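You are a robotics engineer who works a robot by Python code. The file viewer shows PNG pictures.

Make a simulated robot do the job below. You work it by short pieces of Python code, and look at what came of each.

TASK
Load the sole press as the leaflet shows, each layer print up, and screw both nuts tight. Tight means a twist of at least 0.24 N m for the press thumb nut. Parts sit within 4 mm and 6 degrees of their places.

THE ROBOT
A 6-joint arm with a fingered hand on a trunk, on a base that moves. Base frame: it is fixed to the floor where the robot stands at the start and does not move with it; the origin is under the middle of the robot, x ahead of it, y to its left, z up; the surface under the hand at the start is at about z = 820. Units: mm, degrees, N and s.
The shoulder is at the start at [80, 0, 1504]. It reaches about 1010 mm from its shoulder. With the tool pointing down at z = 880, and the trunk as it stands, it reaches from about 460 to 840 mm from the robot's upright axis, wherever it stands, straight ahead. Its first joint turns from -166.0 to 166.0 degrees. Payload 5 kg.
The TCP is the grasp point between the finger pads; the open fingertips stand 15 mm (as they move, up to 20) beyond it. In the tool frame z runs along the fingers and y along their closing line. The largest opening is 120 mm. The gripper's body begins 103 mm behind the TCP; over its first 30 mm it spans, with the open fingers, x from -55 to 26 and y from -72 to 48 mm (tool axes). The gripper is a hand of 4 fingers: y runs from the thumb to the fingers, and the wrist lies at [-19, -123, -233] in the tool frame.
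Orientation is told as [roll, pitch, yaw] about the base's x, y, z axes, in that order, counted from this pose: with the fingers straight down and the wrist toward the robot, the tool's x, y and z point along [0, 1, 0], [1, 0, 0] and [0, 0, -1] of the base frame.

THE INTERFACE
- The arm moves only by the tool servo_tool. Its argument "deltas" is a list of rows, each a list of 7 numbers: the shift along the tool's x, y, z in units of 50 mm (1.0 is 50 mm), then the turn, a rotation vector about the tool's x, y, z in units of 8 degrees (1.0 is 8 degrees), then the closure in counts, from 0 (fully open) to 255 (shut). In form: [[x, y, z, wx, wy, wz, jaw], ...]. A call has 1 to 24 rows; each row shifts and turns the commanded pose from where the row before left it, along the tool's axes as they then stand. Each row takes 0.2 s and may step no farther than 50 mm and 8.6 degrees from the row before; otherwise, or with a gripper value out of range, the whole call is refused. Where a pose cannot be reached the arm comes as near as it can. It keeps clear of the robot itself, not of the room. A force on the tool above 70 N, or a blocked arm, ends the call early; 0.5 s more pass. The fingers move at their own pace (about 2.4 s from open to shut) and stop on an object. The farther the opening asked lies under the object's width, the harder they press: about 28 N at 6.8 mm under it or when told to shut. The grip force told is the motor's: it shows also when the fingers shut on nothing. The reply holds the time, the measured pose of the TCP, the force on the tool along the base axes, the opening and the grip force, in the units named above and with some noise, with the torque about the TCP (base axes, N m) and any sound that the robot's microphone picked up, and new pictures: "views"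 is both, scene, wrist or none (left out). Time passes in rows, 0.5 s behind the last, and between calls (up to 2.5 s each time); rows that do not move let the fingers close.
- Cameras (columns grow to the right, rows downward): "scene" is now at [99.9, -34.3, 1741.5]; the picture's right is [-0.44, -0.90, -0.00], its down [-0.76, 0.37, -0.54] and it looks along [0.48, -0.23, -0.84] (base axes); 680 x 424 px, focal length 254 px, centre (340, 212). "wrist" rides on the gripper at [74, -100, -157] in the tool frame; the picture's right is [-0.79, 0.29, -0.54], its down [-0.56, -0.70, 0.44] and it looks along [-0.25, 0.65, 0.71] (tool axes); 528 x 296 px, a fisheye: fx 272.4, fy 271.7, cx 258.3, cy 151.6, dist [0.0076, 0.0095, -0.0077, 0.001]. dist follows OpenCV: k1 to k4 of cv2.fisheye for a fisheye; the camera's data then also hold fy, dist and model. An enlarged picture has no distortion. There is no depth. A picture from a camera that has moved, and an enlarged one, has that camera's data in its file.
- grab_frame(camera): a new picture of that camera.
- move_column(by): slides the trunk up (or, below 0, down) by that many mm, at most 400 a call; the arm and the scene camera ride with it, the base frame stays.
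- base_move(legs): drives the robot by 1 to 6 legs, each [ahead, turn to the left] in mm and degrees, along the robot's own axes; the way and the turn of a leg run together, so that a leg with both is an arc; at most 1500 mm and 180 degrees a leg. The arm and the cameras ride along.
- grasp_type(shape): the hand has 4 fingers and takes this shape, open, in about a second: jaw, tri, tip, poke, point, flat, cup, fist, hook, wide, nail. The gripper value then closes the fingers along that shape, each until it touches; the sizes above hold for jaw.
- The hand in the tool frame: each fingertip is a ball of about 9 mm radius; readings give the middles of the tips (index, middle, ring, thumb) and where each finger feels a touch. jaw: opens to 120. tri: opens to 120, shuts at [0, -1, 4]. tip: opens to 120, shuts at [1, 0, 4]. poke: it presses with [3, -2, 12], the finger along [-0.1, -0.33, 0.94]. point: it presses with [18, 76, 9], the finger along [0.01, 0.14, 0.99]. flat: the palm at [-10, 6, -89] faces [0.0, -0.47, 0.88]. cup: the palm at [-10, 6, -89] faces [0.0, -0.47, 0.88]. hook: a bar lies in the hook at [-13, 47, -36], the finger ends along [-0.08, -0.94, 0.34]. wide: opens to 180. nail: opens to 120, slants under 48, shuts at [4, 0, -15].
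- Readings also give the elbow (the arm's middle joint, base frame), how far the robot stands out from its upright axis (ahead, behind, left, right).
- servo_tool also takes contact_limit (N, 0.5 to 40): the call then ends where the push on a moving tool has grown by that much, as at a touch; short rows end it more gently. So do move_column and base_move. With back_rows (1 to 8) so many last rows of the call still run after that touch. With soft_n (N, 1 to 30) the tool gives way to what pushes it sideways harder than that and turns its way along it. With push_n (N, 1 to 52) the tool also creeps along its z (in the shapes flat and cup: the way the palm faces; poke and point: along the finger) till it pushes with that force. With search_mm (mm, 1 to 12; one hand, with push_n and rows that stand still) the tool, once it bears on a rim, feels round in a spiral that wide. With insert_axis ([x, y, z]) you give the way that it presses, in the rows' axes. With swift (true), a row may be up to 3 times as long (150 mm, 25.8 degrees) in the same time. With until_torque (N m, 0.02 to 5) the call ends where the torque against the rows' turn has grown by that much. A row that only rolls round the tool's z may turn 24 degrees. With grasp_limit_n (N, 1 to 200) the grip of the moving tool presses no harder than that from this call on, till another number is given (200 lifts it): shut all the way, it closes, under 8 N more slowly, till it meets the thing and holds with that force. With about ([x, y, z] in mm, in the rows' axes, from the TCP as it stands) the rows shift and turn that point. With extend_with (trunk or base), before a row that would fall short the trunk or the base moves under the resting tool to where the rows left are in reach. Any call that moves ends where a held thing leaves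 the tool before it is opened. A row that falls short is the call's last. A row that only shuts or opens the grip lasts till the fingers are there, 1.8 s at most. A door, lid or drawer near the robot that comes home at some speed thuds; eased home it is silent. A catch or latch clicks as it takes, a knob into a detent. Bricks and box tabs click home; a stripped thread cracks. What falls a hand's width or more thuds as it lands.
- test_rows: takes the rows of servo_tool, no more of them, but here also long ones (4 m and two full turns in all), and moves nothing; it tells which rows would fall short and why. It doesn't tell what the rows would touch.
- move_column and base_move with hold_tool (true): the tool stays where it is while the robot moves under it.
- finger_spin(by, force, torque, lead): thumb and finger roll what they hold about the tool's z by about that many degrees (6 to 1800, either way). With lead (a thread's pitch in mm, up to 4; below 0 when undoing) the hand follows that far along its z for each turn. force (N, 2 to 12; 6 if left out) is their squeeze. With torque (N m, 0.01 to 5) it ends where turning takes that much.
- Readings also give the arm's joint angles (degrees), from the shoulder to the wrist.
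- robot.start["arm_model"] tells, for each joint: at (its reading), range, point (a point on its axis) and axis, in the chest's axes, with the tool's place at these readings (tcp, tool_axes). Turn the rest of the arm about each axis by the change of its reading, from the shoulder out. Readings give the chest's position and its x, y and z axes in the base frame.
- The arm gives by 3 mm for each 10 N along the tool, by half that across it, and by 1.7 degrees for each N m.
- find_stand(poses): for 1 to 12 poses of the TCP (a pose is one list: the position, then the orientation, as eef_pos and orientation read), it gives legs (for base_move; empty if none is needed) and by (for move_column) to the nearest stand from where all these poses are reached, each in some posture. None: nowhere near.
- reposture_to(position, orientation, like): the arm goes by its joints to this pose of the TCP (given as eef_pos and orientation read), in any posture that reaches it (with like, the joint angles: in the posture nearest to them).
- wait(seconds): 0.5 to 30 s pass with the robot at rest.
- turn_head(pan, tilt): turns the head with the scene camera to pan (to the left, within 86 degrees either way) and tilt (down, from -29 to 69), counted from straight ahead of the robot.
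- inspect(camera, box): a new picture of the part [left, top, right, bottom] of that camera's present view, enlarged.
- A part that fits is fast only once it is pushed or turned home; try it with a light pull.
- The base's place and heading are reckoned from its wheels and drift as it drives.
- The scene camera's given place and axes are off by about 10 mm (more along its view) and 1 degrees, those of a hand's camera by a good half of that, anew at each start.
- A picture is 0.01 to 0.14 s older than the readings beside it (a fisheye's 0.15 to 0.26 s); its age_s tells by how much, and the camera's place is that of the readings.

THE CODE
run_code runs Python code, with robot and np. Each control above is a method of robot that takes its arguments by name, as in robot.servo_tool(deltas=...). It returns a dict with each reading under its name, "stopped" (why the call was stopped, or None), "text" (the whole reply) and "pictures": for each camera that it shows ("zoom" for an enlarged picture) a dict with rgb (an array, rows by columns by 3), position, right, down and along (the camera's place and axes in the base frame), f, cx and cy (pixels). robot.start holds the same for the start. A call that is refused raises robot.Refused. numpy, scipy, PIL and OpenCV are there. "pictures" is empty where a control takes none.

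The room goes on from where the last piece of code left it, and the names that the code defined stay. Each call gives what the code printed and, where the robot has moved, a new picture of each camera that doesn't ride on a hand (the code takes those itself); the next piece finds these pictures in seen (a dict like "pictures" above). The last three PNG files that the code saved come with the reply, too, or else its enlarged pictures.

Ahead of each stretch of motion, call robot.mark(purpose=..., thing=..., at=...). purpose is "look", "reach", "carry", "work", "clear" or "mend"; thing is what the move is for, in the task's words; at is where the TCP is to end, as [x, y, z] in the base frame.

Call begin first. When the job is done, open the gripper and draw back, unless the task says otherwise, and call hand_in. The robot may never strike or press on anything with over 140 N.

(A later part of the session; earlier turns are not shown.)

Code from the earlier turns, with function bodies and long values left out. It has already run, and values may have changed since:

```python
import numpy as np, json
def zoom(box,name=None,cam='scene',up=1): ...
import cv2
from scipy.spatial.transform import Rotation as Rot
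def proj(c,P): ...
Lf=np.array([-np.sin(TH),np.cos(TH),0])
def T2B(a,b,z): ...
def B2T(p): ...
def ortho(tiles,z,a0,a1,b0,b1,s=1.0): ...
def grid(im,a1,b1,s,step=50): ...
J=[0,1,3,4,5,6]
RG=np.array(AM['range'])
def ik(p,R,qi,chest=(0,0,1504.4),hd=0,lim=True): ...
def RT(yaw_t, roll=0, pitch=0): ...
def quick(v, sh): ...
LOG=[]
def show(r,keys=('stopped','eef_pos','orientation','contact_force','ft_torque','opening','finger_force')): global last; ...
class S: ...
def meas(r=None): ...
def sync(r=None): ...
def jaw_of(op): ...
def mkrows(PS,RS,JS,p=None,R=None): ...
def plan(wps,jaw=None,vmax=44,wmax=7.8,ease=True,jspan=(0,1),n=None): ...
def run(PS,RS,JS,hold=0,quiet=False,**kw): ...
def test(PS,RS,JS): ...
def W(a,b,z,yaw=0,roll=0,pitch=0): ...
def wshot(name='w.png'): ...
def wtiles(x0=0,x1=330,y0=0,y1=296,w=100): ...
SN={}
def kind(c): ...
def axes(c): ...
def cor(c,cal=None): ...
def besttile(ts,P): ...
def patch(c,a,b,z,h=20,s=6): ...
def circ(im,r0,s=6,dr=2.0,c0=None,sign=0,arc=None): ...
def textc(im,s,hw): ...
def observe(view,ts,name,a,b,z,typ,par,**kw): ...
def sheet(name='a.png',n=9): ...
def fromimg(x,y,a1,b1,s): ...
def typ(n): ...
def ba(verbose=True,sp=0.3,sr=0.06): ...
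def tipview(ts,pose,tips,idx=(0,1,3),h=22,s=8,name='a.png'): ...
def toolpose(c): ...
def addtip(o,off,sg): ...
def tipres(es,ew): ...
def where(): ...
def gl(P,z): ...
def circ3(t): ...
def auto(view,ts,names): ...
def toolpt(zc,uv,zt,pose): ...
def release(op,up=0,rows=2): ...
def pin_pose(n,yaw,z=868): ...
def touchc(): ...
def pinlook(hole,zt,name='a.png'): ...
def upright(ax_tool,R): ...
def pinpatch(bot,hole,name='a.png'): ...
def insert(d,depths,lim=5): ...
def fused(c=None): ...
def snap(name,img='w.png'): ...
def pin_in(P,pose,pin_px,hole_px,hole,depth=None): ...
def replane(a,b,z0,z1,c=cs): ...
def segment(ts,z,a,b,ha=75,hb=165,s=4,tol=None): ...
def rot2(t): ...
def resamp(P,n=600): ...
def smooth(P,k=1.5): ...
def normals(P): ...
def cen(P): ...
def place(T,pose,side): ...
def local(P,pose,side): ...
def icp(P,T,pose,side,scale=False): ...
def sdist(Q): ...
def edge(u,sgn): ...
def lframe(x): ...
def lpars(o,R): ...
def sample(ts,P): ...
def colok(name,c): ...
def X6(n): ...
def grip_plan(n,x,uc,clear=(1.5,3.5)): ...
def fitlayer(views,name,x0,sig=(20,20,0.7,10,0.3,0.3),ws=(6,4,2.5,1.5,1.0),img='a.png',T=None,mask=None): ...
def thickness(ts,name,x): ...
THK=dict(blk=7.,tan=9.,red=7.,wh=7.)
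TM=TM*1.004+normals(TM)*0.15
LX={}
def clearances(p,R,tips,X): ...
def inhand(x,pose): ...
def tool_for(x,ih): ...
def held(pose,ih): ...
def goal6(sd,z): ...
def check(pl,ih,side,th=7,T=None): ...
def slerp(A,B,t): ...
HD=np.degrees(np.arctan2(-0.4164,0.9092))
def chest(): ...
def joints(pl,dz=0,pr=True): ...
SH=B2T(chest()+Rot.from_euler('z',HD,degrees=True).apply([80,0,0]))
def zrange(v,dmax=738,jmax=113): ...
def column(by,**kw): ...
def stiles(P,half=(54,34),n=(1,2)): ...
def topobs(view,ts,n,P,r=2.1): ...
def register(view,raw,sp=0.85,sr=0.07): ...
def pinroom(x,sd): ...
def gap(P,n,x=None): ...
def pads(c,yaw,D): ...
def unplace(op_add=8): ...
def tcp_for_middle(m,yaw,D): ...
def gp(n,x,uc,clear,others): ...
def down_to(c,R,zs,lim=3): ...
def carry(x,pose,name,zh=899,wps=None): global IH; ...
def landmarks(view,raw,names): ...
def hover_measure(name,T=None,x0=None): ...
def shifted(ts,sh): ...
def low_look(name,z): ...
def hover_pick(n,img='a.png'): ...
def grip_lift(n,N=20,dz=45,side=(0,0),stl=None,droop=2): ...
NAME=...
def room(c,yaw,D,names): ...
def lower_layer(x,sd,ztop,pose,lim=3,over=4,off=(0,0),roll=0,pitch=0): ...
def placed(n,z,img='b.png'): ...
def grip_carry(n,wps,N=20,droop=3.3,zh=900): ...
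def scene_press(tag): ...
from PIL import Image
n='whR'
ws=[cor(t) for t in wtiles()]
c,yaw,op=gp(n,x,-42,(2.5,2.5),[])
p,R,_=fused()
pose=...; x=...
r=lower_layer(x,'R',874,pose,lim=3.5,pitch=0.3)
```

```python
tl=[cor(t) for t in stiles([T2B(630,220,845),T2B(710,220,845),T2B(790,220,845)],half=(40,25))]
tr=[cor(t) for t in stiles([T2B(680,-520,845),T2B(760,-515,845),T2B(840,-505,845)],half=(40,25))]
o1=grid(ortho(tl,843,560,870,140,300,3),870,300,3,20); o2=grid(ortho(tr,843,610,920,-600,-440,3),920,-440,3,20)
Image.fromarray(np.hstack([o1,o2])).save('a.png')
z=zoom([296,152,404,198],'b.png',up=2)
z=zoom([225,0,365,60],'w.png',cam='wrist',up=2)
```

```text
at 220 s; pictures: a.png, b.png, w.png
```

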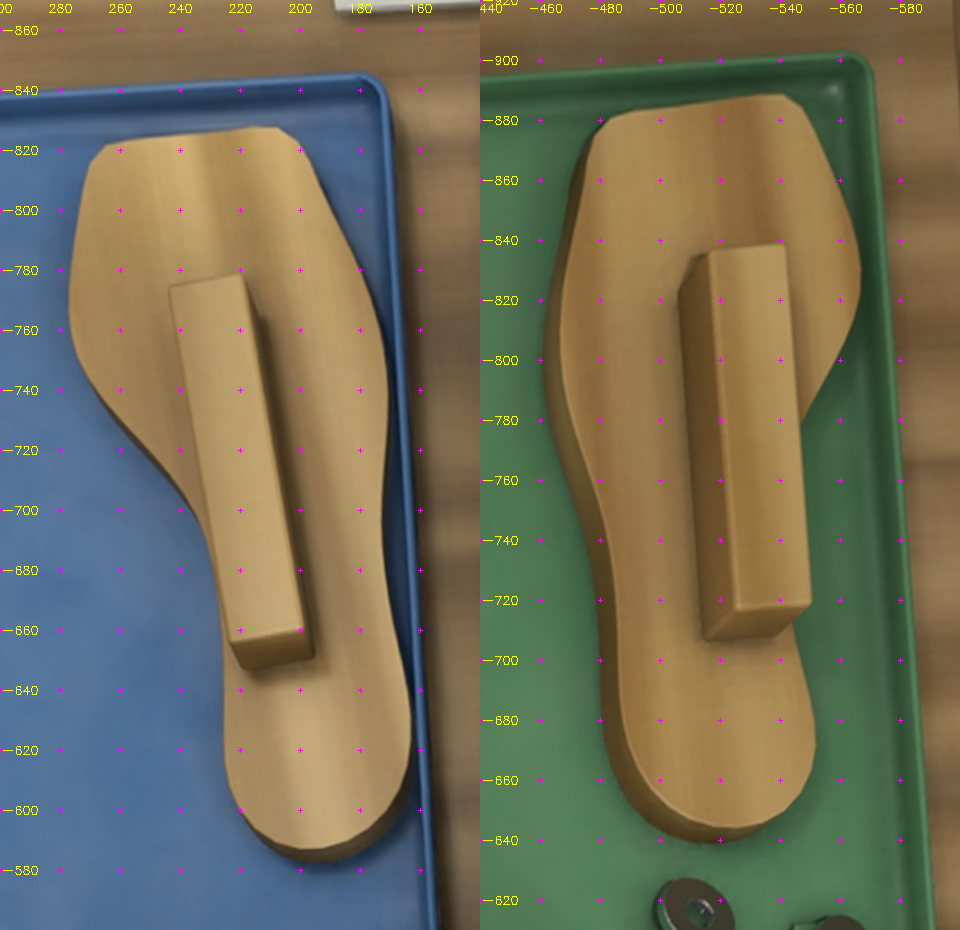

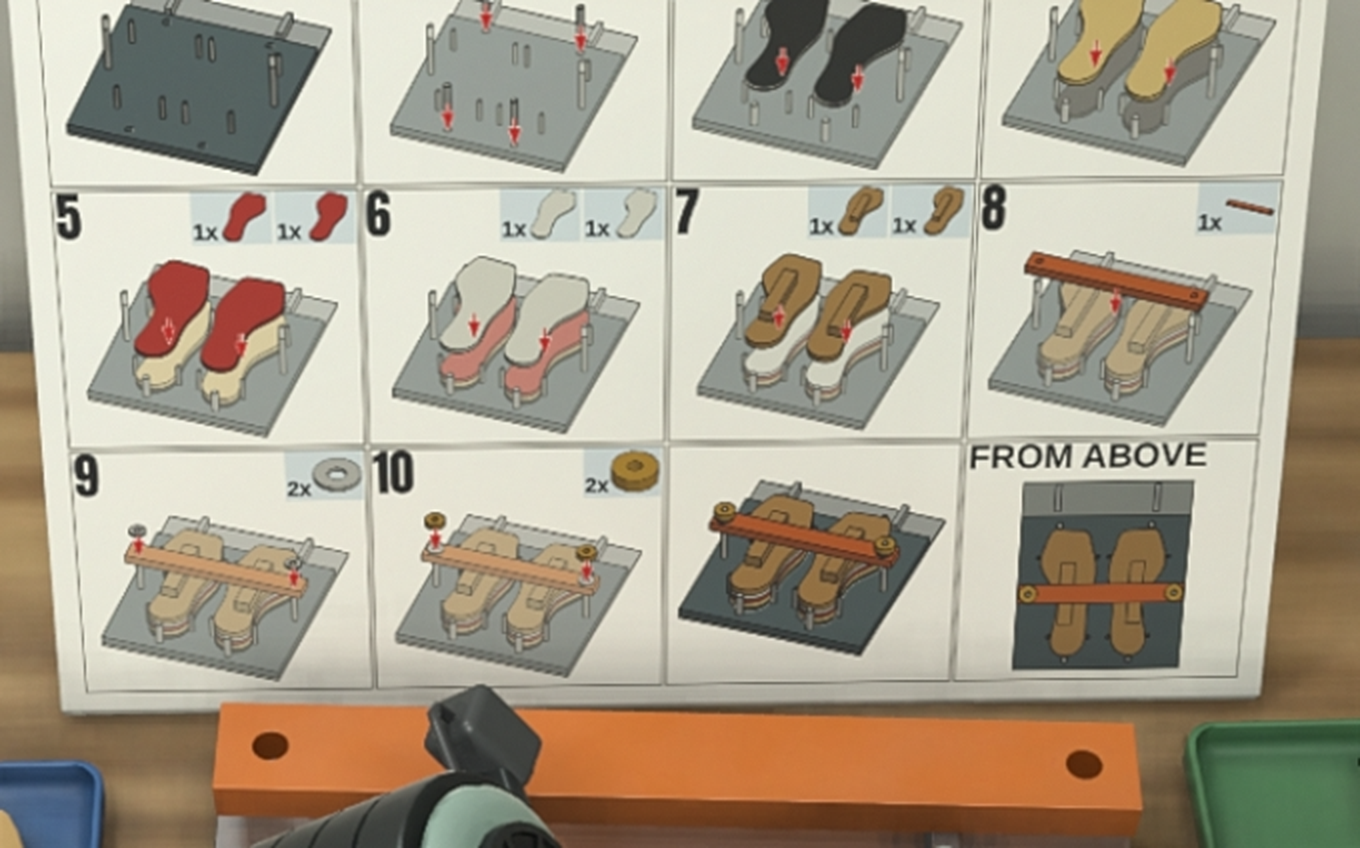

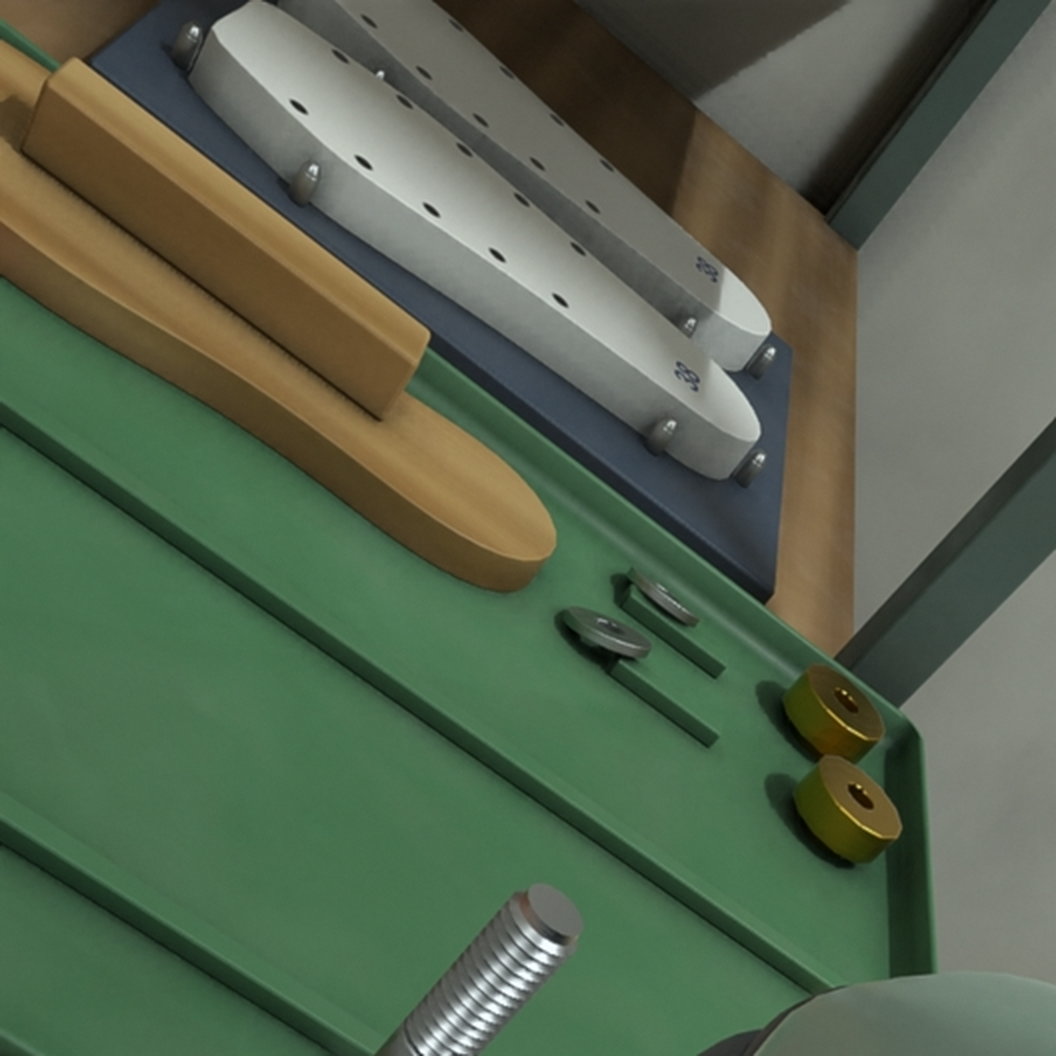

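```python
xL=fitlayer([tl],'woodL',[720,218,837,8,0,0],sig=(20,20,20,10,.1,.1),ws=(10,8,6,4,2.5,1.5,1),img='a.png')
xR=fitlayer([tr],'woodR',[778,-510,837,6,0,0],sig=(20,20,20,10,.1,.1),ws=(10,8,6,4,2.5,1.5,1),img='b.png')
zr=[cor(zoom([200,0,300,50],cam='wrist')),cor(zoom([250,0,330,60],cam='wrist'))]
Image.fromarray(np.hstack([z['rgb'] for z in zr])).save('w.png')
```

```text
woodL fit [724.51 215.39 835.71   6.33   0.02   0.15] +- [0.39 0.16 0.67 0.04 0.09 0.08] n [294] med 0.09
woodR fit [ 782.88 -519.42  835.69    7.42   -0.14    0.2 ] +- [0.5  0.46 0.78 0.07 0.08 0.08] n [268] med 0.08
at 220 s; pictures: a.png, b.png, w.png
```

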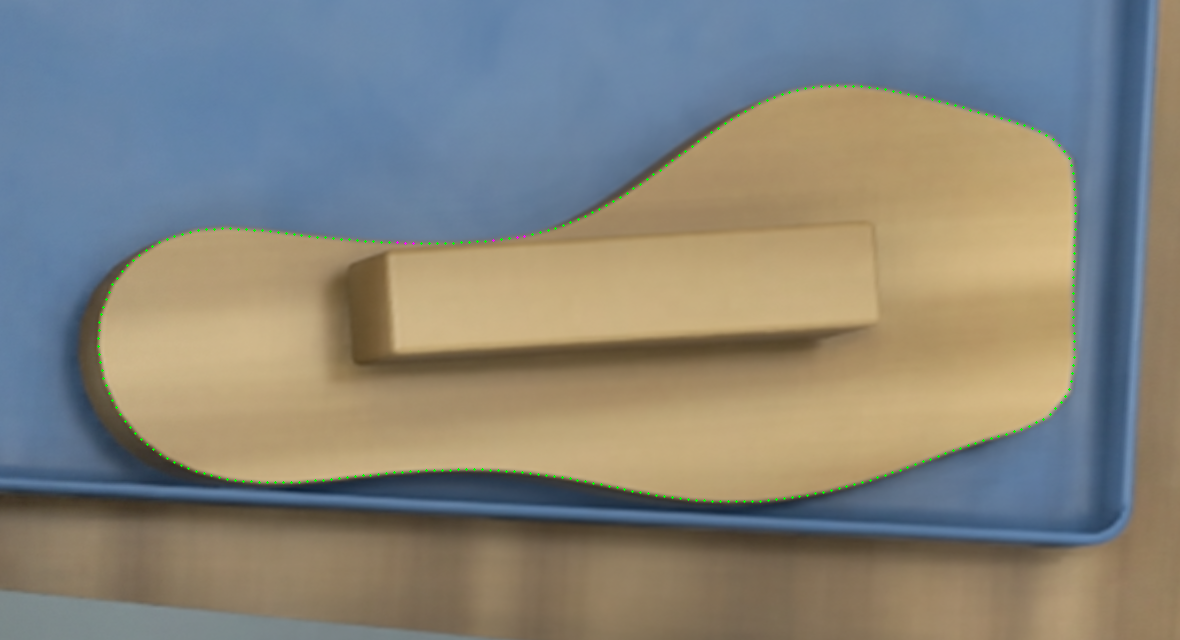

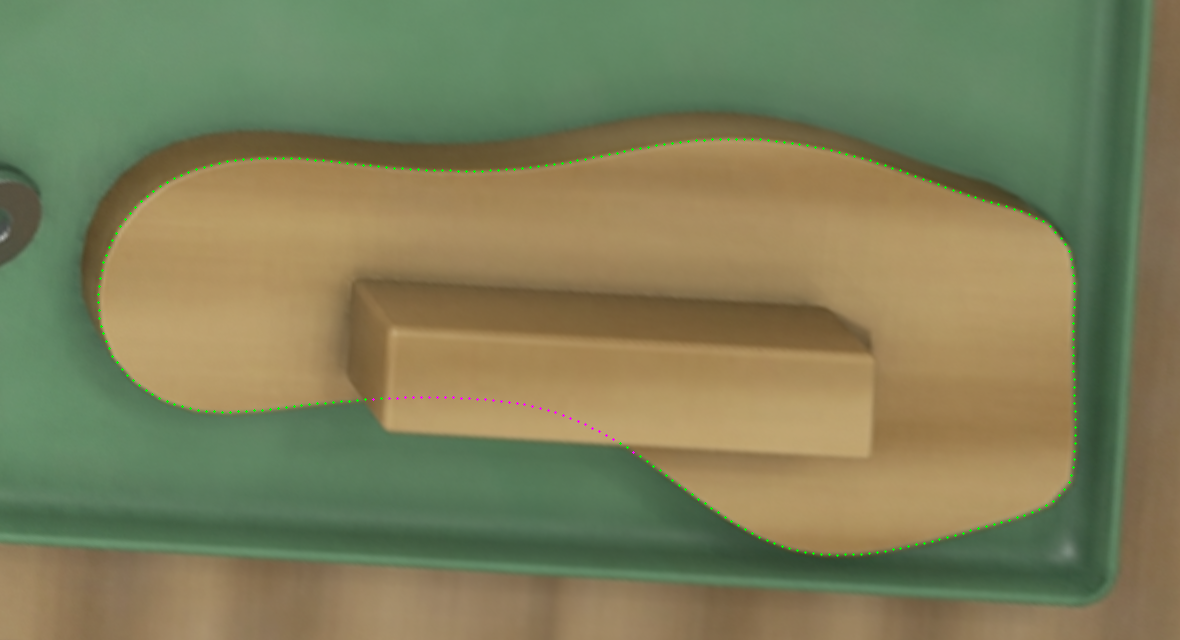

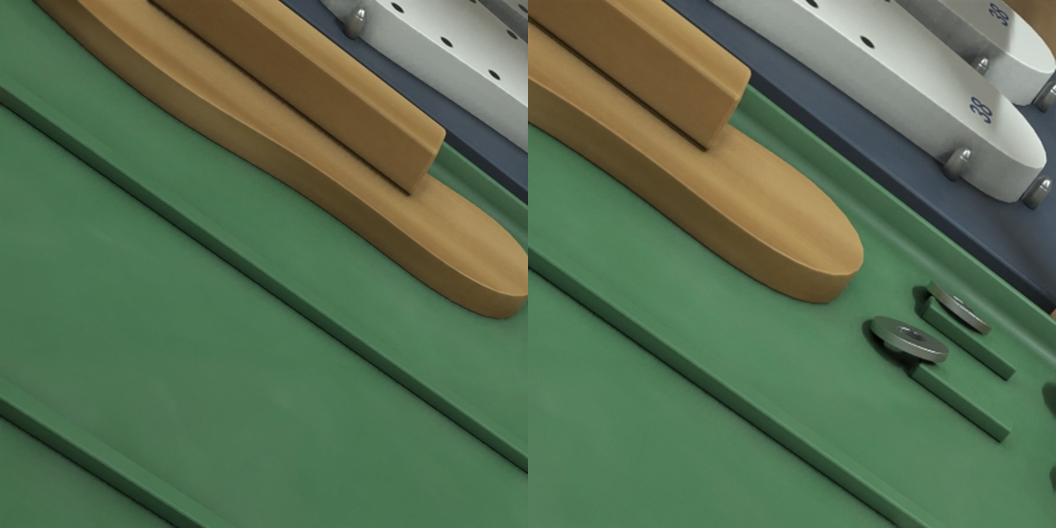

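```python
def handle(x,cam,bot,top):
    o,R=lframe(x); C=R.T@(np.array(cam['position'])-o); L=lambda p:np.array([p[0]/4-160,80-p[1]/4,0.])
    hs=[]
    for b_,t_ in zip(bot,top):
        if b_ is None: continue
        B=L(b_);T=L(t_); d=(C-T)[:2]; k=((B-T)[:2]@d)/(d@d); hs.append(k*C[2])
    h=np.mean(hs); Q=np.array([L(t_)+(C-L(t_))*h/C[2] for t_ in top]); print('h',np.round(hs,1)); print(Q)
    return Q
QL=handle(xL,tl[0],[(348,266),(355,365),None,(818,340)],[(388,252),(396,356),(874,222),(879,322)])
QR=handle(xR,tr[0],[(357,279),(348,376),(824,305),None],[(393,327),(387,431),(873,353),(870,457)])
for Q in(QL,QR):
    a=Q[:2].mean(0); b=Q[2:].mean(0); print('axis',np.degrees(np.arctan2(b[1]-a[1],b[0]-a[0])),'mid',(a+b)/2,'len',np.linalg.norm(b-a),'w',np.linalg.norm(Q[0]-Q[1]),np.linalg.norm(Q[2]-Q[3]))
# centroid of the outline
X,Y=TM.T; cr=X*np.roll(Y,-1)-np.roll(X,-1)*Y; A=cr.sum()/2; print('area',A,'centroid',((X+np.roll(X,-1))*cr).sum()/6/A,((Y+np.roll(Y,-1))*cr).sum()/6/A)
print(chest(),SH,HD,last['joint angles'])
```

```text
h [18.1 18.1 22.2]
[[-73.77  13.25  19.47]
 [-71.81 -12.17  19.47]
 [ 45.02  20.58  19.47]
 [ 46.25  -3.86  19.47]]
h [17.6 19.2 18.1]
[[-71.18  10.7   18.3 ]
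 [-72.65 -14.76  18.3 ]
 [ 46.31   4.33  18.3 ]
 [ 45.58 -21.12  18.3 ]]
axis 3.7787531033298594 mid [-13.58   4.45  19.47] len 118.68263376964634 w 25.495447977619442 24.473179201492254
axis -3.0908513551559103 mid [-12.99  -5.21  18.3 ] len 118.02788842254175 w 25.498287121902262 25.466547234894332
area 17559.715964431125 centroid -0.10379331644764028 -0.006872011376510505
[  73.7  -28.3 1484.3] [ 160.32   11.42 1383.9 ] -24.607071296766488 [-2.2, 8.4, 0.0, 91.6, -37.8, -98.0, 90.4]
at 220 s; pictures: none, as the robot has not moved
```

```python
print({k:(v['last']['opening']) for k,v in SN.items()})
def toolortho(s,xp,sc=5):
    p,R=s['pose']; ts=[cor(t) for t in s['w']]
    Y,Z=np.meshgrid(np.arange(-100,100,1/sc),np.arange(-130,30,1/sc)); Pw=p+np.stack([np.full(Y.shape,xp),Y,Z],-1)@R.T
    acc=np.zeros(Pw.shape); wt=np.zeros(Y.shape)+1e-9
    for c in ts:
        uv=proj(c,Pw).astype(np.float32); H,Wd=c['rgb'].shape[:2]
        ww=np.clip(np.minimum(np.minimum(uv[...,0],Wd-1-uv[...,0]),np.minimum(uv[...,1],H-1-uv[...,1])),0,40)*(((Pw-c['position'])@c['along'])>0)
        acc+=cv2.remap(c['rgb'],uv[...,0],uv[...,1],cv2.INTER_LINEAR)*ww[...,None]; wt+=ww
    im=(255*(acc/wt[...,None]/255)**0.7).astype(np.uint8)
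    for y in range(-100,100,10):
        for z in range(-130,30,10): cv2.drawMarker(im,((y+100)*sc,(z+130)*sc),(255,0,255) if y and z else (255,255,0),0,5,1)
        cv2.putText(im,str(y),((y+100)*sc-10,12),0,0.4,(255,255,0),1)
    for z in range(-130,30,10): cv2.putText(im,str(z),(2,(z+130)*sc+4),0,0.4,(255,255,0),1)
    return im
k=min(SN,key=lambda k:abs(SN[k]['last']['opening']-20)); print(k,SN[k]['last']['opening'],SN[k]['last']['fingertips'])
Image.fromarray(toolortho(SN['p34'],21)).save('a.png'); Image.fromarray(toolortho(SN[k],12)).save('b.png')
```

```text
{'p1': 60.7, 'p2': 32.4, 'p3': 29.7, 'p4': 1.4, 'p5': 1.1, 'p6': 28.9, 'p7': 29.2, 'p8': 63.1, 'p9': 63.1, 'p10': 55.7, 'p11': 55.5, 'p12': 55.9, 'p13': 58.0, 'p14': 54.4, 'p15': 60.0, 'p16': 52.5, 'p17': 52.3, 'tmp': 52.2, 'p18': 56.0, 'p19': 52.7, 'p20': 52.2, 'p21': 61.5, 'p22': 55.8, 'p23': 55.6, 'p24': 62.3, 'p25': 54.3, 'p26': 57.8, 'p27': 58.4, 'p28': 53.0, 'p29': 50.5, 'p30': 50.5, 'p31': 62.7, 'p32': 51.1, 'p33': 61.3, 'p34': 52.1}
p6 28.9 [[11.1, 23.7, 5.4], [-11.0, 23.2, 4.5], [-33.2, -7.8, -65.6], [-0.1, -23.7, 3.2]]
at 220 s; pictures: a.png, b.png
```

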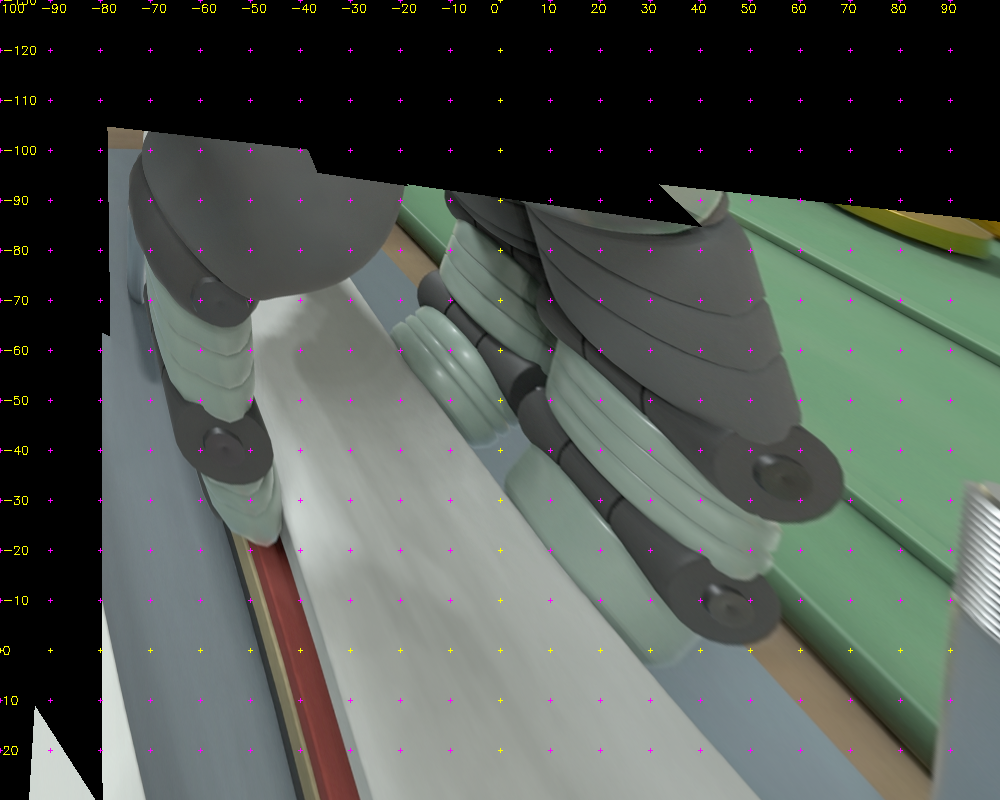

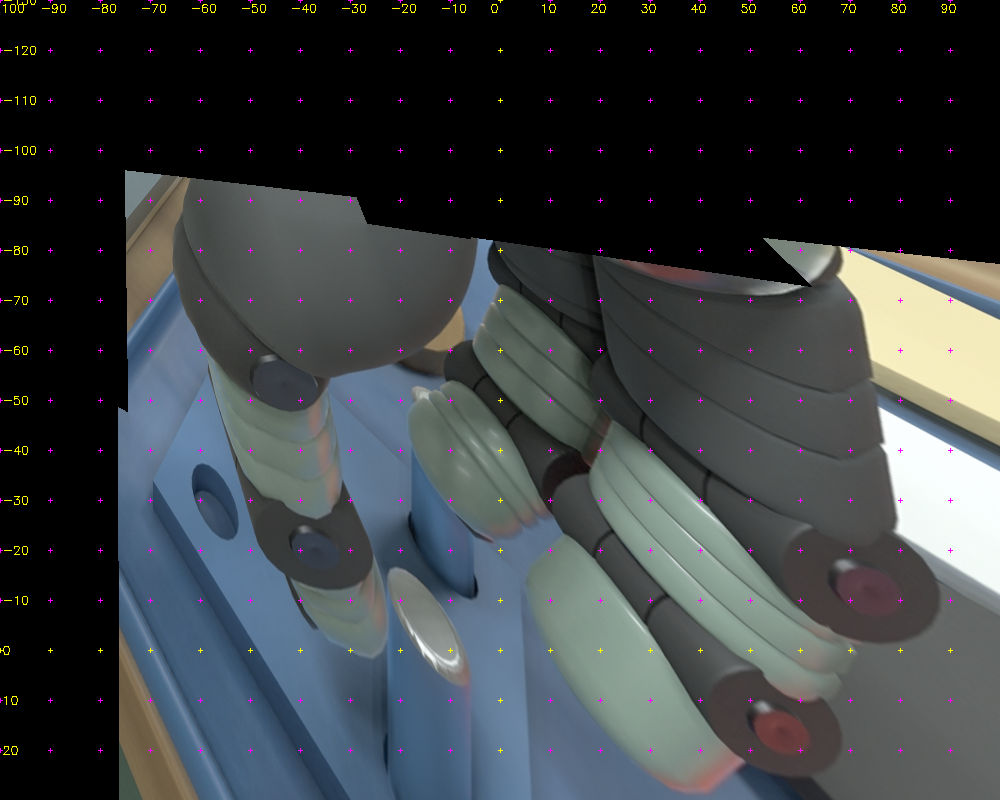

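```python
LX['woodL']=np.r_[xL[:4],0,0]; LX['woodR']=np.r_[xR[:4],0,0]; THK['wood']=12.0
def lean(R,th): return Rot.from_rotvec(-np.radians(th)*Lf).as_matrix()@R
def hgrip(x,sd,u):
    sg=1 if sd=='L' else -1
    c=place(np.array([[u,4.8+(u+13.3)*np.tan(np.radians(3.45))]]),x[[0,1,3]],sd)[0]
    return c,x[3]+sg*3.45-90
def q_at(a,b,z,R,dz=0):
    q,e=ik(T2B(a,b,z),R,last['joint angles'],chest()+[0,0,dz],HD,lim=False); return q[J].round(),round(e,1)
cL,yL=hgrip(LX['woodL'],'L',-5); cR,yR=hgrip(LX['woodR'],'R',-17); print(cL,yL,cR,yR)
print(RG)
for th in(0,4,8):
    print('lean',th)
    print(' L pick',q_at(*cL,853,lean(RT(yL),th)))
    print(' over L',q_at(680,110,985,lean(RT(-85),th)))
    print(' L hover',q_at(665,40,925,lean(RT(-89.4),th)))
    print(' over R',q_at(680,-160,985,lean(RT(-88),th)))
    for dz in(0,-80,-120,-160,-200): print(' R pick',dz,q_at(*cR,853,lean(RT(yR),th),dz))
```

```text
[718.96 220.11] -80.22124599530241 [ 766.61 -526.16] -86.02627842230946
[[-164.  164.]
 [ -66.  124.]
 [   0.    0.]
 [   2.  147.]
 [-164.  164.]
 [-115.  115.]
 [-172.  172.]]
lean 0
 L pick (array([-30.,  40.,  38., -34., -93., 115.]), np.float64(0.0))
 over L (array([ -22.,   25.,   86.,  -40., -118.,   92.]), np.float64(0.0))
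 L hover (array([ -15.,   19.,   85.,  -38., -111.,   95.]), np.float64(0.0))
 over R (array([   8.,   20.,   94.,  -38., -105.,   69.]), np.float64(0.0))
 R pick 0 (array([ 39.,  53.,  12., -40., -38.,  75.]), np.float64(52.7))
 R pick -80 (array([ 39.,  60.,  12., -36., -47.,  69.]), np.float64(23.0))
 R pick -120 (array([ 38.,  63.,  12., -35., -52.,  66.]), np.float64(11.3))
 R pick -160 (array([ 38.,  66.,  12., -33., -57.,  64.]), np.float64(1.6))
 R pick -200 (array([ 38.,  61.,  30., -30., -68.,  56.]), np.float64(0.0))
lean 4
 L pick (array([-30.,  36.,  44., -36., -93., 117.]), np.float64(0.0))
 over L (array([ -22.,   23.,   89.,  -41., -116.,   94.]), np.float64(0.0))
 L hover (array([ -15.,   17.,   88.,  -39., -109.,   97.]), np.float64(0.0))
 over R (array([   8.,   18.,   97.,  -37., -102.,   71.]), np.float64(0.0))
 R pick 0 (array([ 40.,  53.,  12., -40., -36.,  76.]), np.float64(46.1))
 R pick -80 (array([ 39.,  59.,  12., -35., -45.,  70.]), np.float64(15.4))
 R pick -120 (array([ 39.,  63.,  12., -33., -50.,  67.]), np.float64(3.4))
 R pick -160 (array([ 39.,  57.,  30., -29., -62.,  59.]), np.float64(0.0))
 R pick -200 (array([ 39.,  56.,  39., -27., -69.,  55.]), np.float64(0.0))
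lean 8
 L pick (array([-31.,  33.,  48., -38., -92., 119.]), np.float64(0.0))
 over L (array([ -23.,   21.,   92.,  -42., -114.,   96.]), np.float64(0.0))
 L hover (array([ -16.,   15.,   91.,  -39., -107.,   99.]), np.float64(0.0))
 over R (array([  8.,  15., 100., -36., -99.,  73.]), np.float64(0.0))
 R pick 0 (array([ 40.,  53.,  12., -39., -33.,  77.]), np.float64(39.9))
 R pick -80 (array([ 40.,  59.,  12., -34., -43.,  70.]), np.float64(8.1))
 R pick -120 (array([ 40.,  56.,  26., -29., -54.,  63.]), np.float64(0.0))
 R pick -160 (array([ 40.,  53.,  39., -26., -62.,  58.]), np.float64(0.0))
 R pick -200 (array([ 40.,  53.,  46., -24., -69.,  54.]), np.float64(0.0))
at 220 s; pictures: none, as the robot has not moved
```

```python
n='woodL'
for v in [(710,170,982,-80),(700,110,982,-80),(685,70,980,-82),(668,42,955,-86),(666,40,930,-89.4)]:
    print(v,q_at(*v[:3],lean(RT(v[3]),5)))
P=B2T(S.p); R0_=S.R.copy(); R1=lean(RT(yL),5)
pl=plan([(T2B(P[0],P[1],892),R0_),(T2B(P[0],P[1],918),R0_),(T2B(P[0]+22,P[1]+35,950),slerp(R0_,R1,0.5)),(T2B(695,90,968),R1),(T2B(712,175,958),R1),(T2B(cL[0],cL[1],905),R1),(T2B(*cL,882),R1)],jaw=jaw_of(38),jspan=(0.25,0.8))
t=test(*pl); print(len(pl[0]),t); _=joints(pl)
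```

```text
(710, 170, 982, -80) (array([ -27.,   28.,   79.,  -40., -112.,   97.]), np.float64(0.0))
(700, 110, 982, -80) (array([ -22.,   23.,   88.,  -41., -111.,   91.]), np.float64(0.0))
(685, 70, 980, -82) (array([ -18.,   20.,   93.,  -41., -111.,   88.]), np.float64(0.0))
(668, 42, 955, -86) (array([ -16.,   17.,   93.,  -40., -110.,   91.]), np.float64(0.0))
(666, 40, 930, -89.4) (array([ -16.,   17.,   89.,  -39., -109.,   97.]), np.float64(0.0))
11 every row is in reach
fingertips at the last pose, as now bent (base frame): [[739.0, -166.0, 878.0], [718.0, -159.0, 877.0], [702.0, -111.0, 956.0], [749.0, -94.0, 878.0]]
j6 [-101 -105 -106 -107 -108 -109 -110 -109 -105 -100  -98] elbow min 53.0 err 0.0
at 220 s; pictures: scene
```

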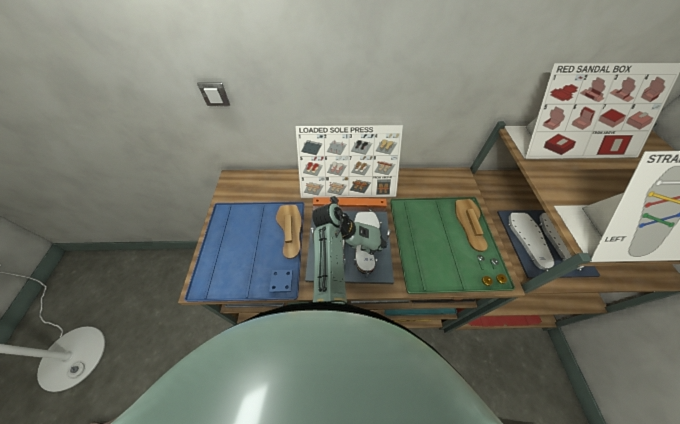

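```python
robot.mark(purpose='clear',thing=NAME['whR'],at=list(T2B(P[0],P[1],918)))
r=unplace(8)
pl=plan([(T2B(P[0],P[1],892),R0_),(T2B(P[0],P[1],918),R0_),(T2B(P[0]+22,P[1]+35,950),slerp(R0_,R1,0.5)),(T2B(695,90,968),R1),(T2B(712,175,958),R1),(T2B(cL[0],cL[1],905),R1),(T2B(*cL,882),R1)],jaw=jaw_of(38),jspan=(0.3,0.8))
robot.mark(purpose='reach',thing=NAME[n],at=list(T2B(*cL,882)))
r=run(*pl,hold=2)
x,s=hover_pick(n)
print(last['fingertips'])
```

```text
{'stopped': None, 'eef_pos': [527.4, -355.2, 876.9], 'orientation': [3.9, -0.1, -117.7], 'contact_force': [0.7, 0.8, 0.1], 'ft_torque': [-0.01, -0.01, 0.02], 'opening': 60.6, 'finger_force': 0.1} T [631.2 -77.1 876.9]
{'stopped': None, 'eef_pos': [738.1, -127.5, 880.5], 'orientation': [4.9, -1.1, -107.0], 'contact_force': [-1.0, 0.3, -0.3], 'ft_torque': [0.01, 0.0, 0.02], 'opening': 38.1, 'finger_force': 0.0} T [715.5 221.5 880.5]
  off command by [-2.42  2.78 -1.5 ]
p35 pose T [715.09 221.33 881.43] ori [  4.88  -1.01 -80.06] minus command [-3.87  1.21 -0.57] eef-cam [ 0.9   0.32 -1.87]
woodL fit [724.7  215.25 834.33   6.39   0.02   0.02] +- [0.1  0.14 0.23 0.1  0.1  0.09] n [179] med 0.01
  seen minus map [ 0.19 -0.15 -1.38  0.06  0.02  0.02]
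[[10.4, 27.7, 5.6], [-11.7, 28.2, 4.5], [-32.5, -8.2, -64.4], [-0.2, -28.5, 3.1]]
at 224 s; pictures: scene, w.png, a.png
```

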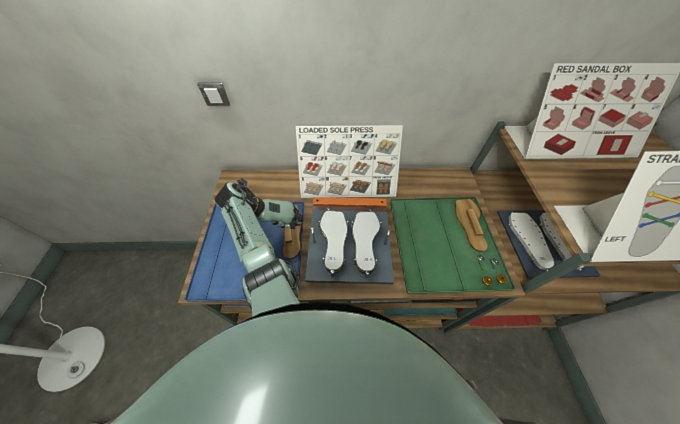

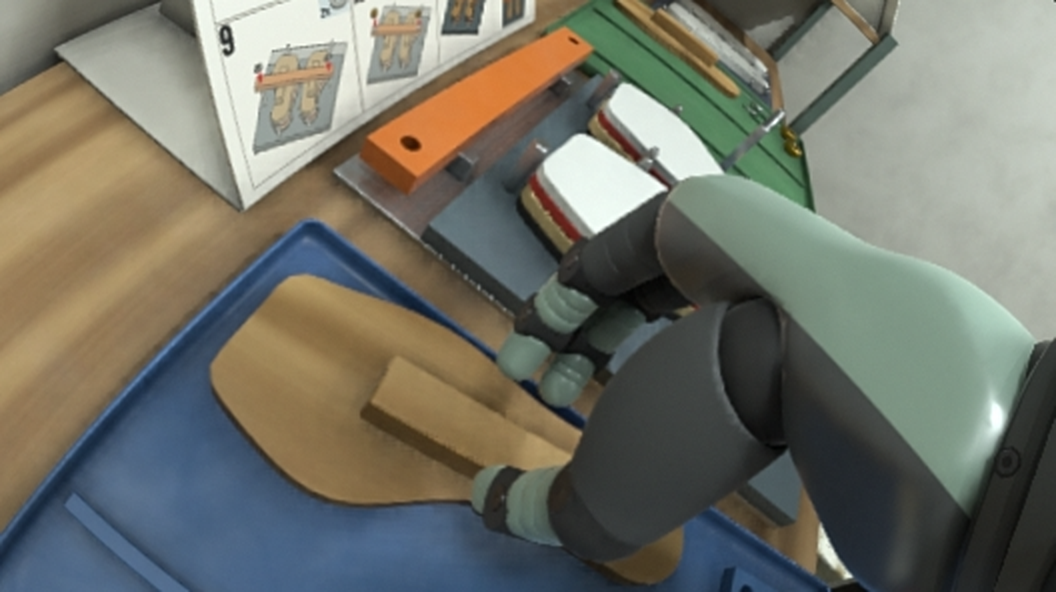

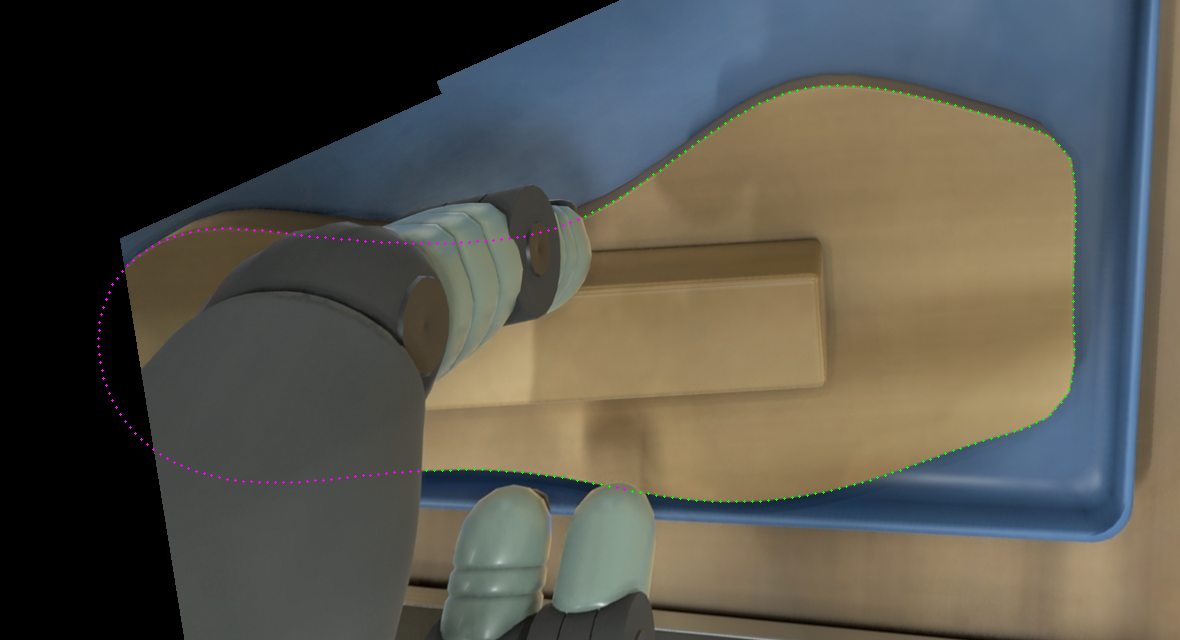

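```python
Q=handle(x,cor(s['w'][0]),[(818,240),None],[(818,274),(824,387)])
LX[n]=x.copy(); cL,yL=hgrip(x,'L',-7); R1=lean(RT(yL),5)
robot.mark(purpose='reach',thing=NAME[n],at=list(T2B(*cL,852)))
r=down_to(cL,R1,(875,867,860,856,853.5,852),lim=3)
if not r['stopped']:
    r=run([S.p+[0,0,0.2]],[S.R],[255],grasp_limit_n=28); print(r['fingertips'])
    pose0=fused()[:2]
    z=zoom([190,110,350,290],'w.png',cam='wrist')
```

```text
h [17.3]
[[44.96 19.97 17.35]
 [46.34 -5.98 17.35]]
{'stopped': None, 'eef_pos': [739.6, -131.1, 852.5], 'orientation': [4.9, -1.1, -107.0], 'contact_force': [0.3, -0.5, 0.1], 'ft_torque': [-0.02, 0.01, 0.01], 'opening': 38.1, 'finger_force': 0.0} T [718.5 219.  852.5]
  > touch: [-, [-15.8, 25.6, 15.1], -, -]
  off command by [ 0.89 -1.19  0.5 ]
z 852.6282200011292
{'stopped': None, 'eef_pos': [739.8, -131.1, 852.5], 'orientation': [5.0, -1.1, -107.0], 'contact_force': [-0.6, -0.3, 0.6], 'ft_torque': [-0.03, -0.04, -0.04], 'opening': 21.0, 'finger_force': 27.7} T [718.7 219.1 852.5]
  > touch: [[12.1, 10.0, 5.0], [-11.3, 9.7, 3.7], -, [0.8, -15.9, 2.5]]
  off command by [ 1.09 -1.19  0.3 ]
[[11.8, 15.8, 4.9], [-11.0, 17.3, 3.6], [-33.4, -7.6, -69.3], [0.3, -22.9, 3.3]]
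at 227 s; pictures: scene, w.png
```

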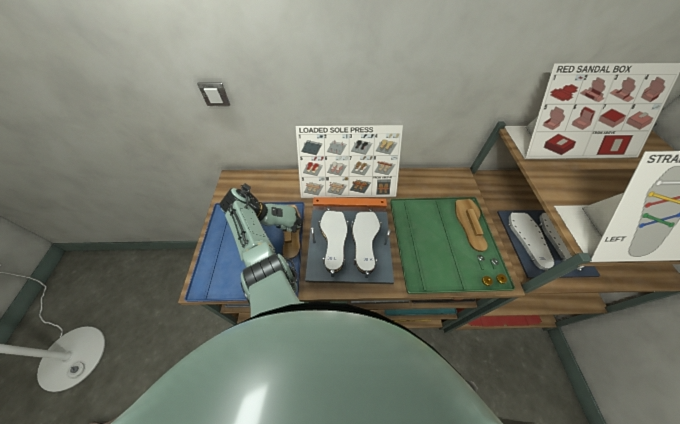

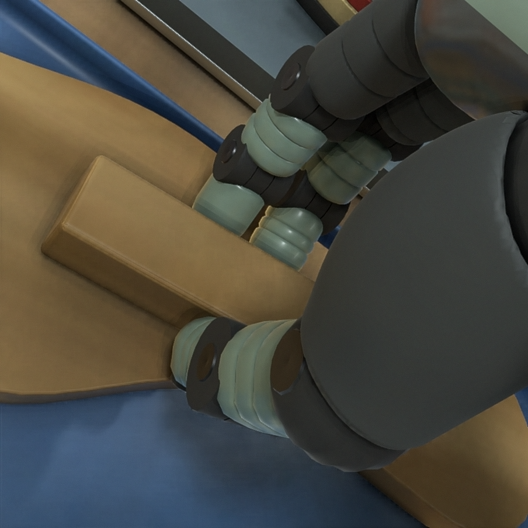

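```python
x,s=hover_pick(n); pose=s['pose']
robot.mark(purpose='carry',thing=NAME[n],at=list(T2B(664,40,904)))
pl,ok=carry(x,pose,n,zh=898,wps=lambda P,H:[(P[0],P[1],P[2]+14,0),(P[0]-1,P[1]-2,P[2]+55,0),(P[0]-8,P[1]-22,962,0),(700,135,984,0.02),(682,78,980,0.2),(H[0]+3,H[1]+4,952,0.65),(H[0],H[1],930,0.97)])
if ok:
    r=run(*pl,hold=3)
    if not r['stopped']: x,pose=hover_measure(n)
```

```text
p36 pose T [717.66 218.6  852.62] ori [  5.    -1.08 -80.05] minus command [ 0.49 -1.01  0.42] eef-cam [ 2.05  0.9  -0.24]
woodL fit [724.12 216.94 835.21   6.46   0.     0.01] +- [0.11 0.17 0.24 0.14 0.1  0.1 ] n [143] med 0.01
  seen minus map [-0.58  1.69  0.88  0.07 -0.02 -0.01]
hover [664.37  37.56 920.41] [  5.02  -1.08 -89.34]
9 every row is in reach
fingertips at the last pose, as now bent (base frame): [[614.0, -289.0, 917.0], [593.0, -280.0, 916.0], [579.0, -243.0, 986.0], [620.0, -249.0, 917.0]]
least room to a post (np.float64(6.7), (656, 112), 3) farthest a 832
j6 [ -97 -103 -109 -112 -112 -112 -111 -109 -108] elbow min 52.0 err 0.0
{'stopped': None, 'eef_pos': [611.8, -267.6, 920.9], 'orientation': [5.0, -1.1, -116.4], 'contact_force': [0.7, 0.1, -1.5], 'ft_torque': [0.02, 0.02, 0.01], 'opening': 18.2, 'finger_force': 28.0} T [666.6  39.3 920.9]
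  > touch: [[11.3, 10.2, 4.7], [-10.8, 10.9, 3.9], -, [-0.7, -16.1, 2.8]]
  off command by [2.79 0.56 0.49]
p37 pose T [667.28  37.8  920.69] ori [  5.08  -1.07 -89.47] minus command [2.91 0.25 0.28] eef-cam [-1.34  3.03  0.42]
p37 shift [-0.14  0.73  0.62] turn [-0.01 -0.01 -0.  ] res {'gLbo': 0.5, 'gRbi': 0.2, 'gRbo': 0.1, 'barL': 0.9, 'barR': 0.2}
sp37 shift [ 0.37 -0.03 -0.16] turn [-0.    0.01  0.02] res {'gRbi': 0.4, 'gRbo': 0.4, 'gLho': 0.1, 'gLhi': 1.3, 'gRhi': 0.2, 'gRho': 0.0, 'barL': 0.1, 'barR': 0.5}
woodL fit [673.46  35.88 903.99  -1.84   0.54   1.43] +- [0.1  0.1  0.24 0.06 0.21 0.09] n [141, 114] med 0.1
goal [670.48  34.87  -2.84] room [-0.21  2.79  2.23  1.52  5.06 -0.39]
at 229 s; pictures: scene, w.png, b.png, a.png
```

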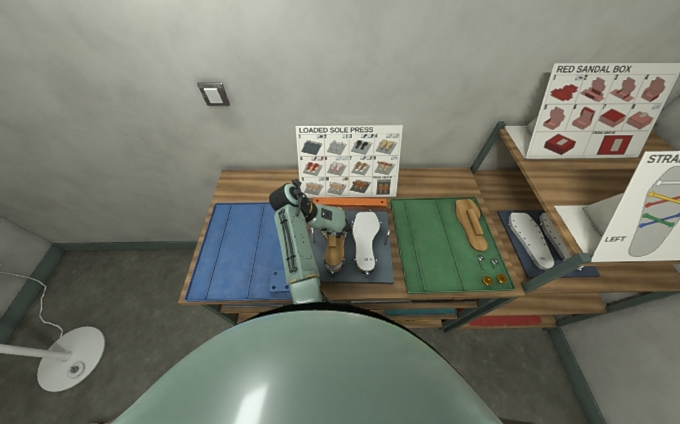

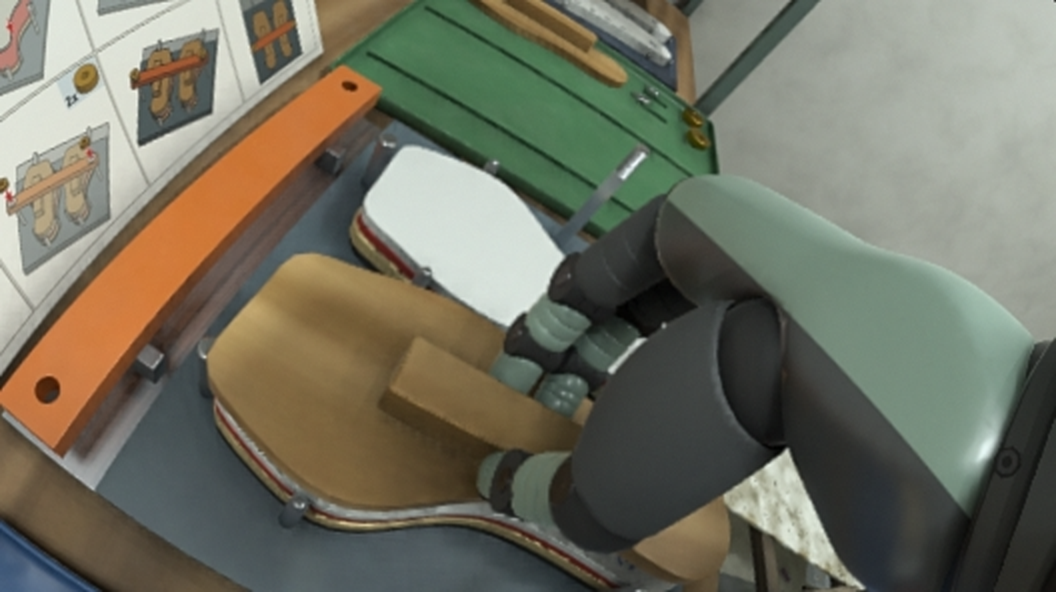

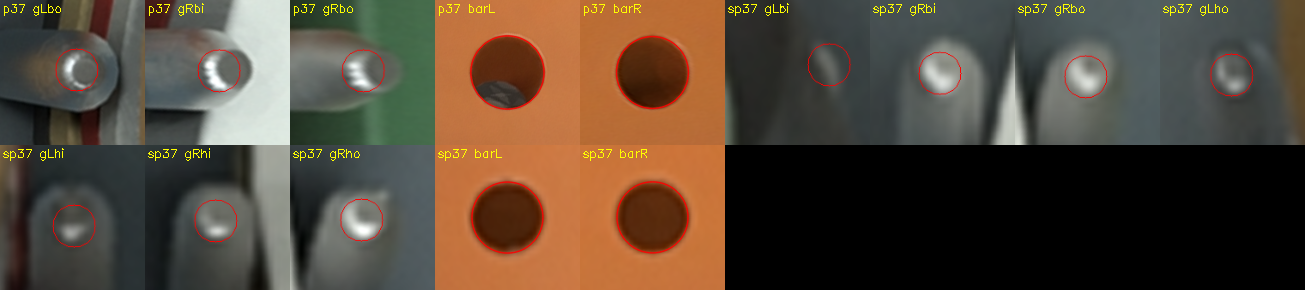

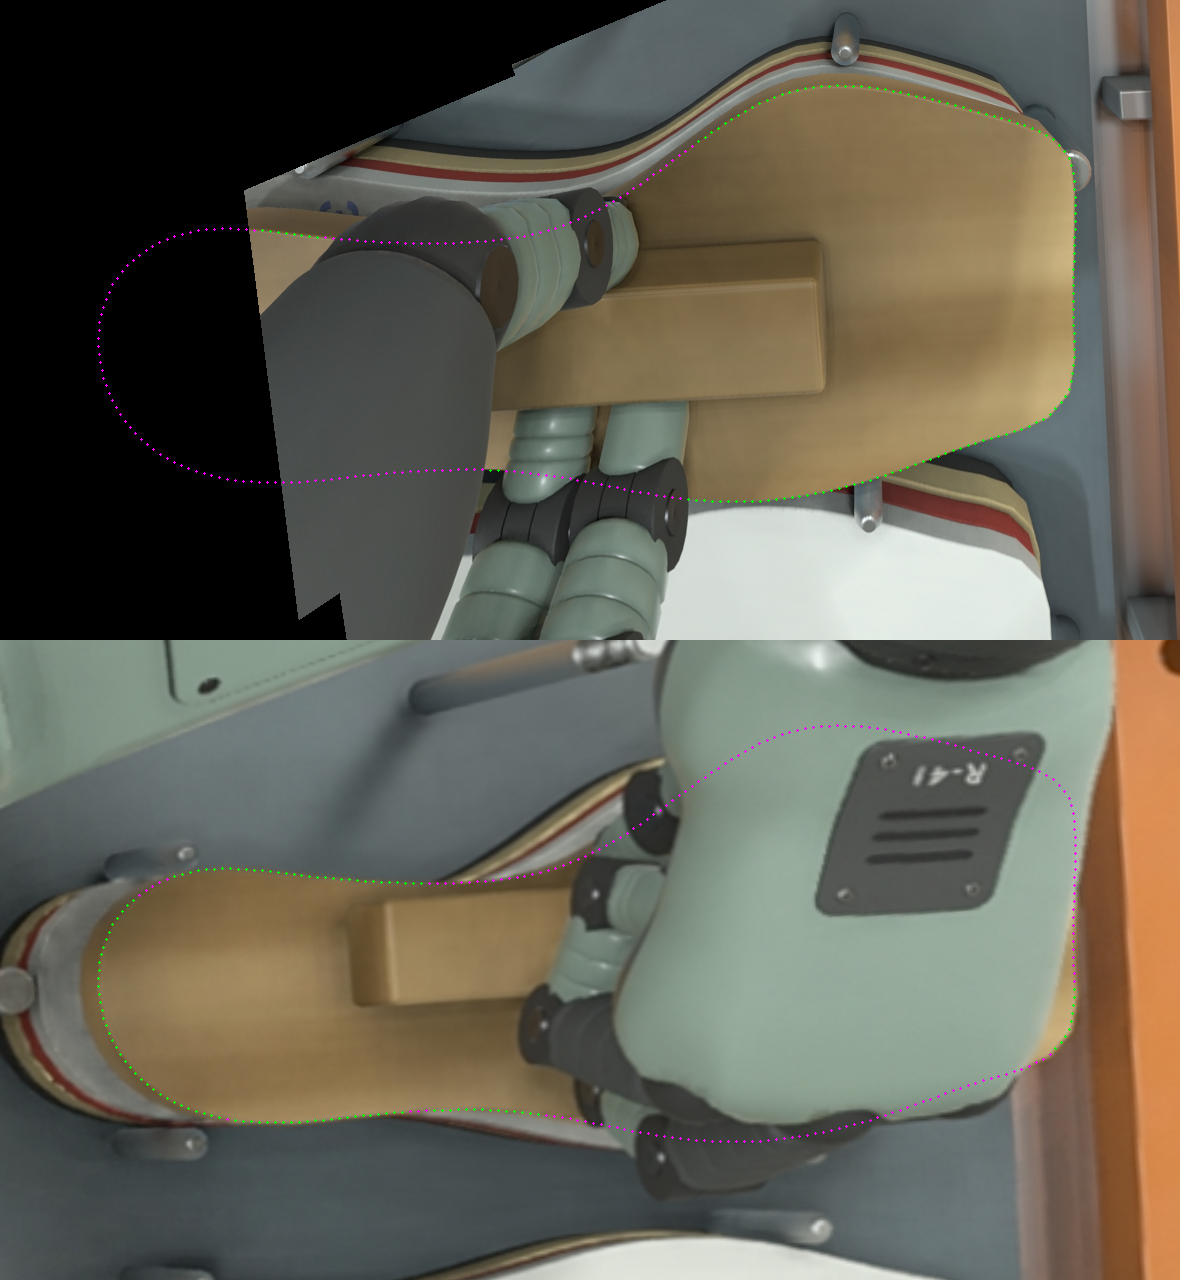

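```python
r=lower_layer(x,'L',885,pose,lim=4)
xl=low_look(n,886)
```

```text
{'stopped': "stopped in row 7: the force on the tool changed by as much as was asked; the commanded pose now lies on the row's line, as far along as the tool got", 'eef_pos': [606.7, -268.6, 903.4], 'orientation': [6.5, -1.9, -117.2], 'contact_force': [0.4, -1.0, 0.4], 'ft_torque': [0.02, -0.01, -0.02], 'opening': 18.1, 'finger_force': 27.6} T [662.5  36.1 903.4]
  > touch: [[10.6, 10.2, 5.6], [-10.9, 11.1, 4.3], -, [-0.5, -16.3, 2.7]]
layer top now about 887.4449665894773 goal 885
tmp pose T [662.71  36.08 904.14] ori [  6.46  -1.83 -90.3 ] minus command [ 0.2  -0.04  0.74] eef-cam [-0.4   0.07 -1.49]
woodL fit [668.97  33.48 887.7   -2.73   0.4    0.33] +- [0.1  0.07 0.17 0.05 0.15 0.07] n [143, 147] med 0.1
room [3.36 1.   3.49 0.01 0.56 3.65]
at 231 s; pictures: scene, w.png, a.png
```

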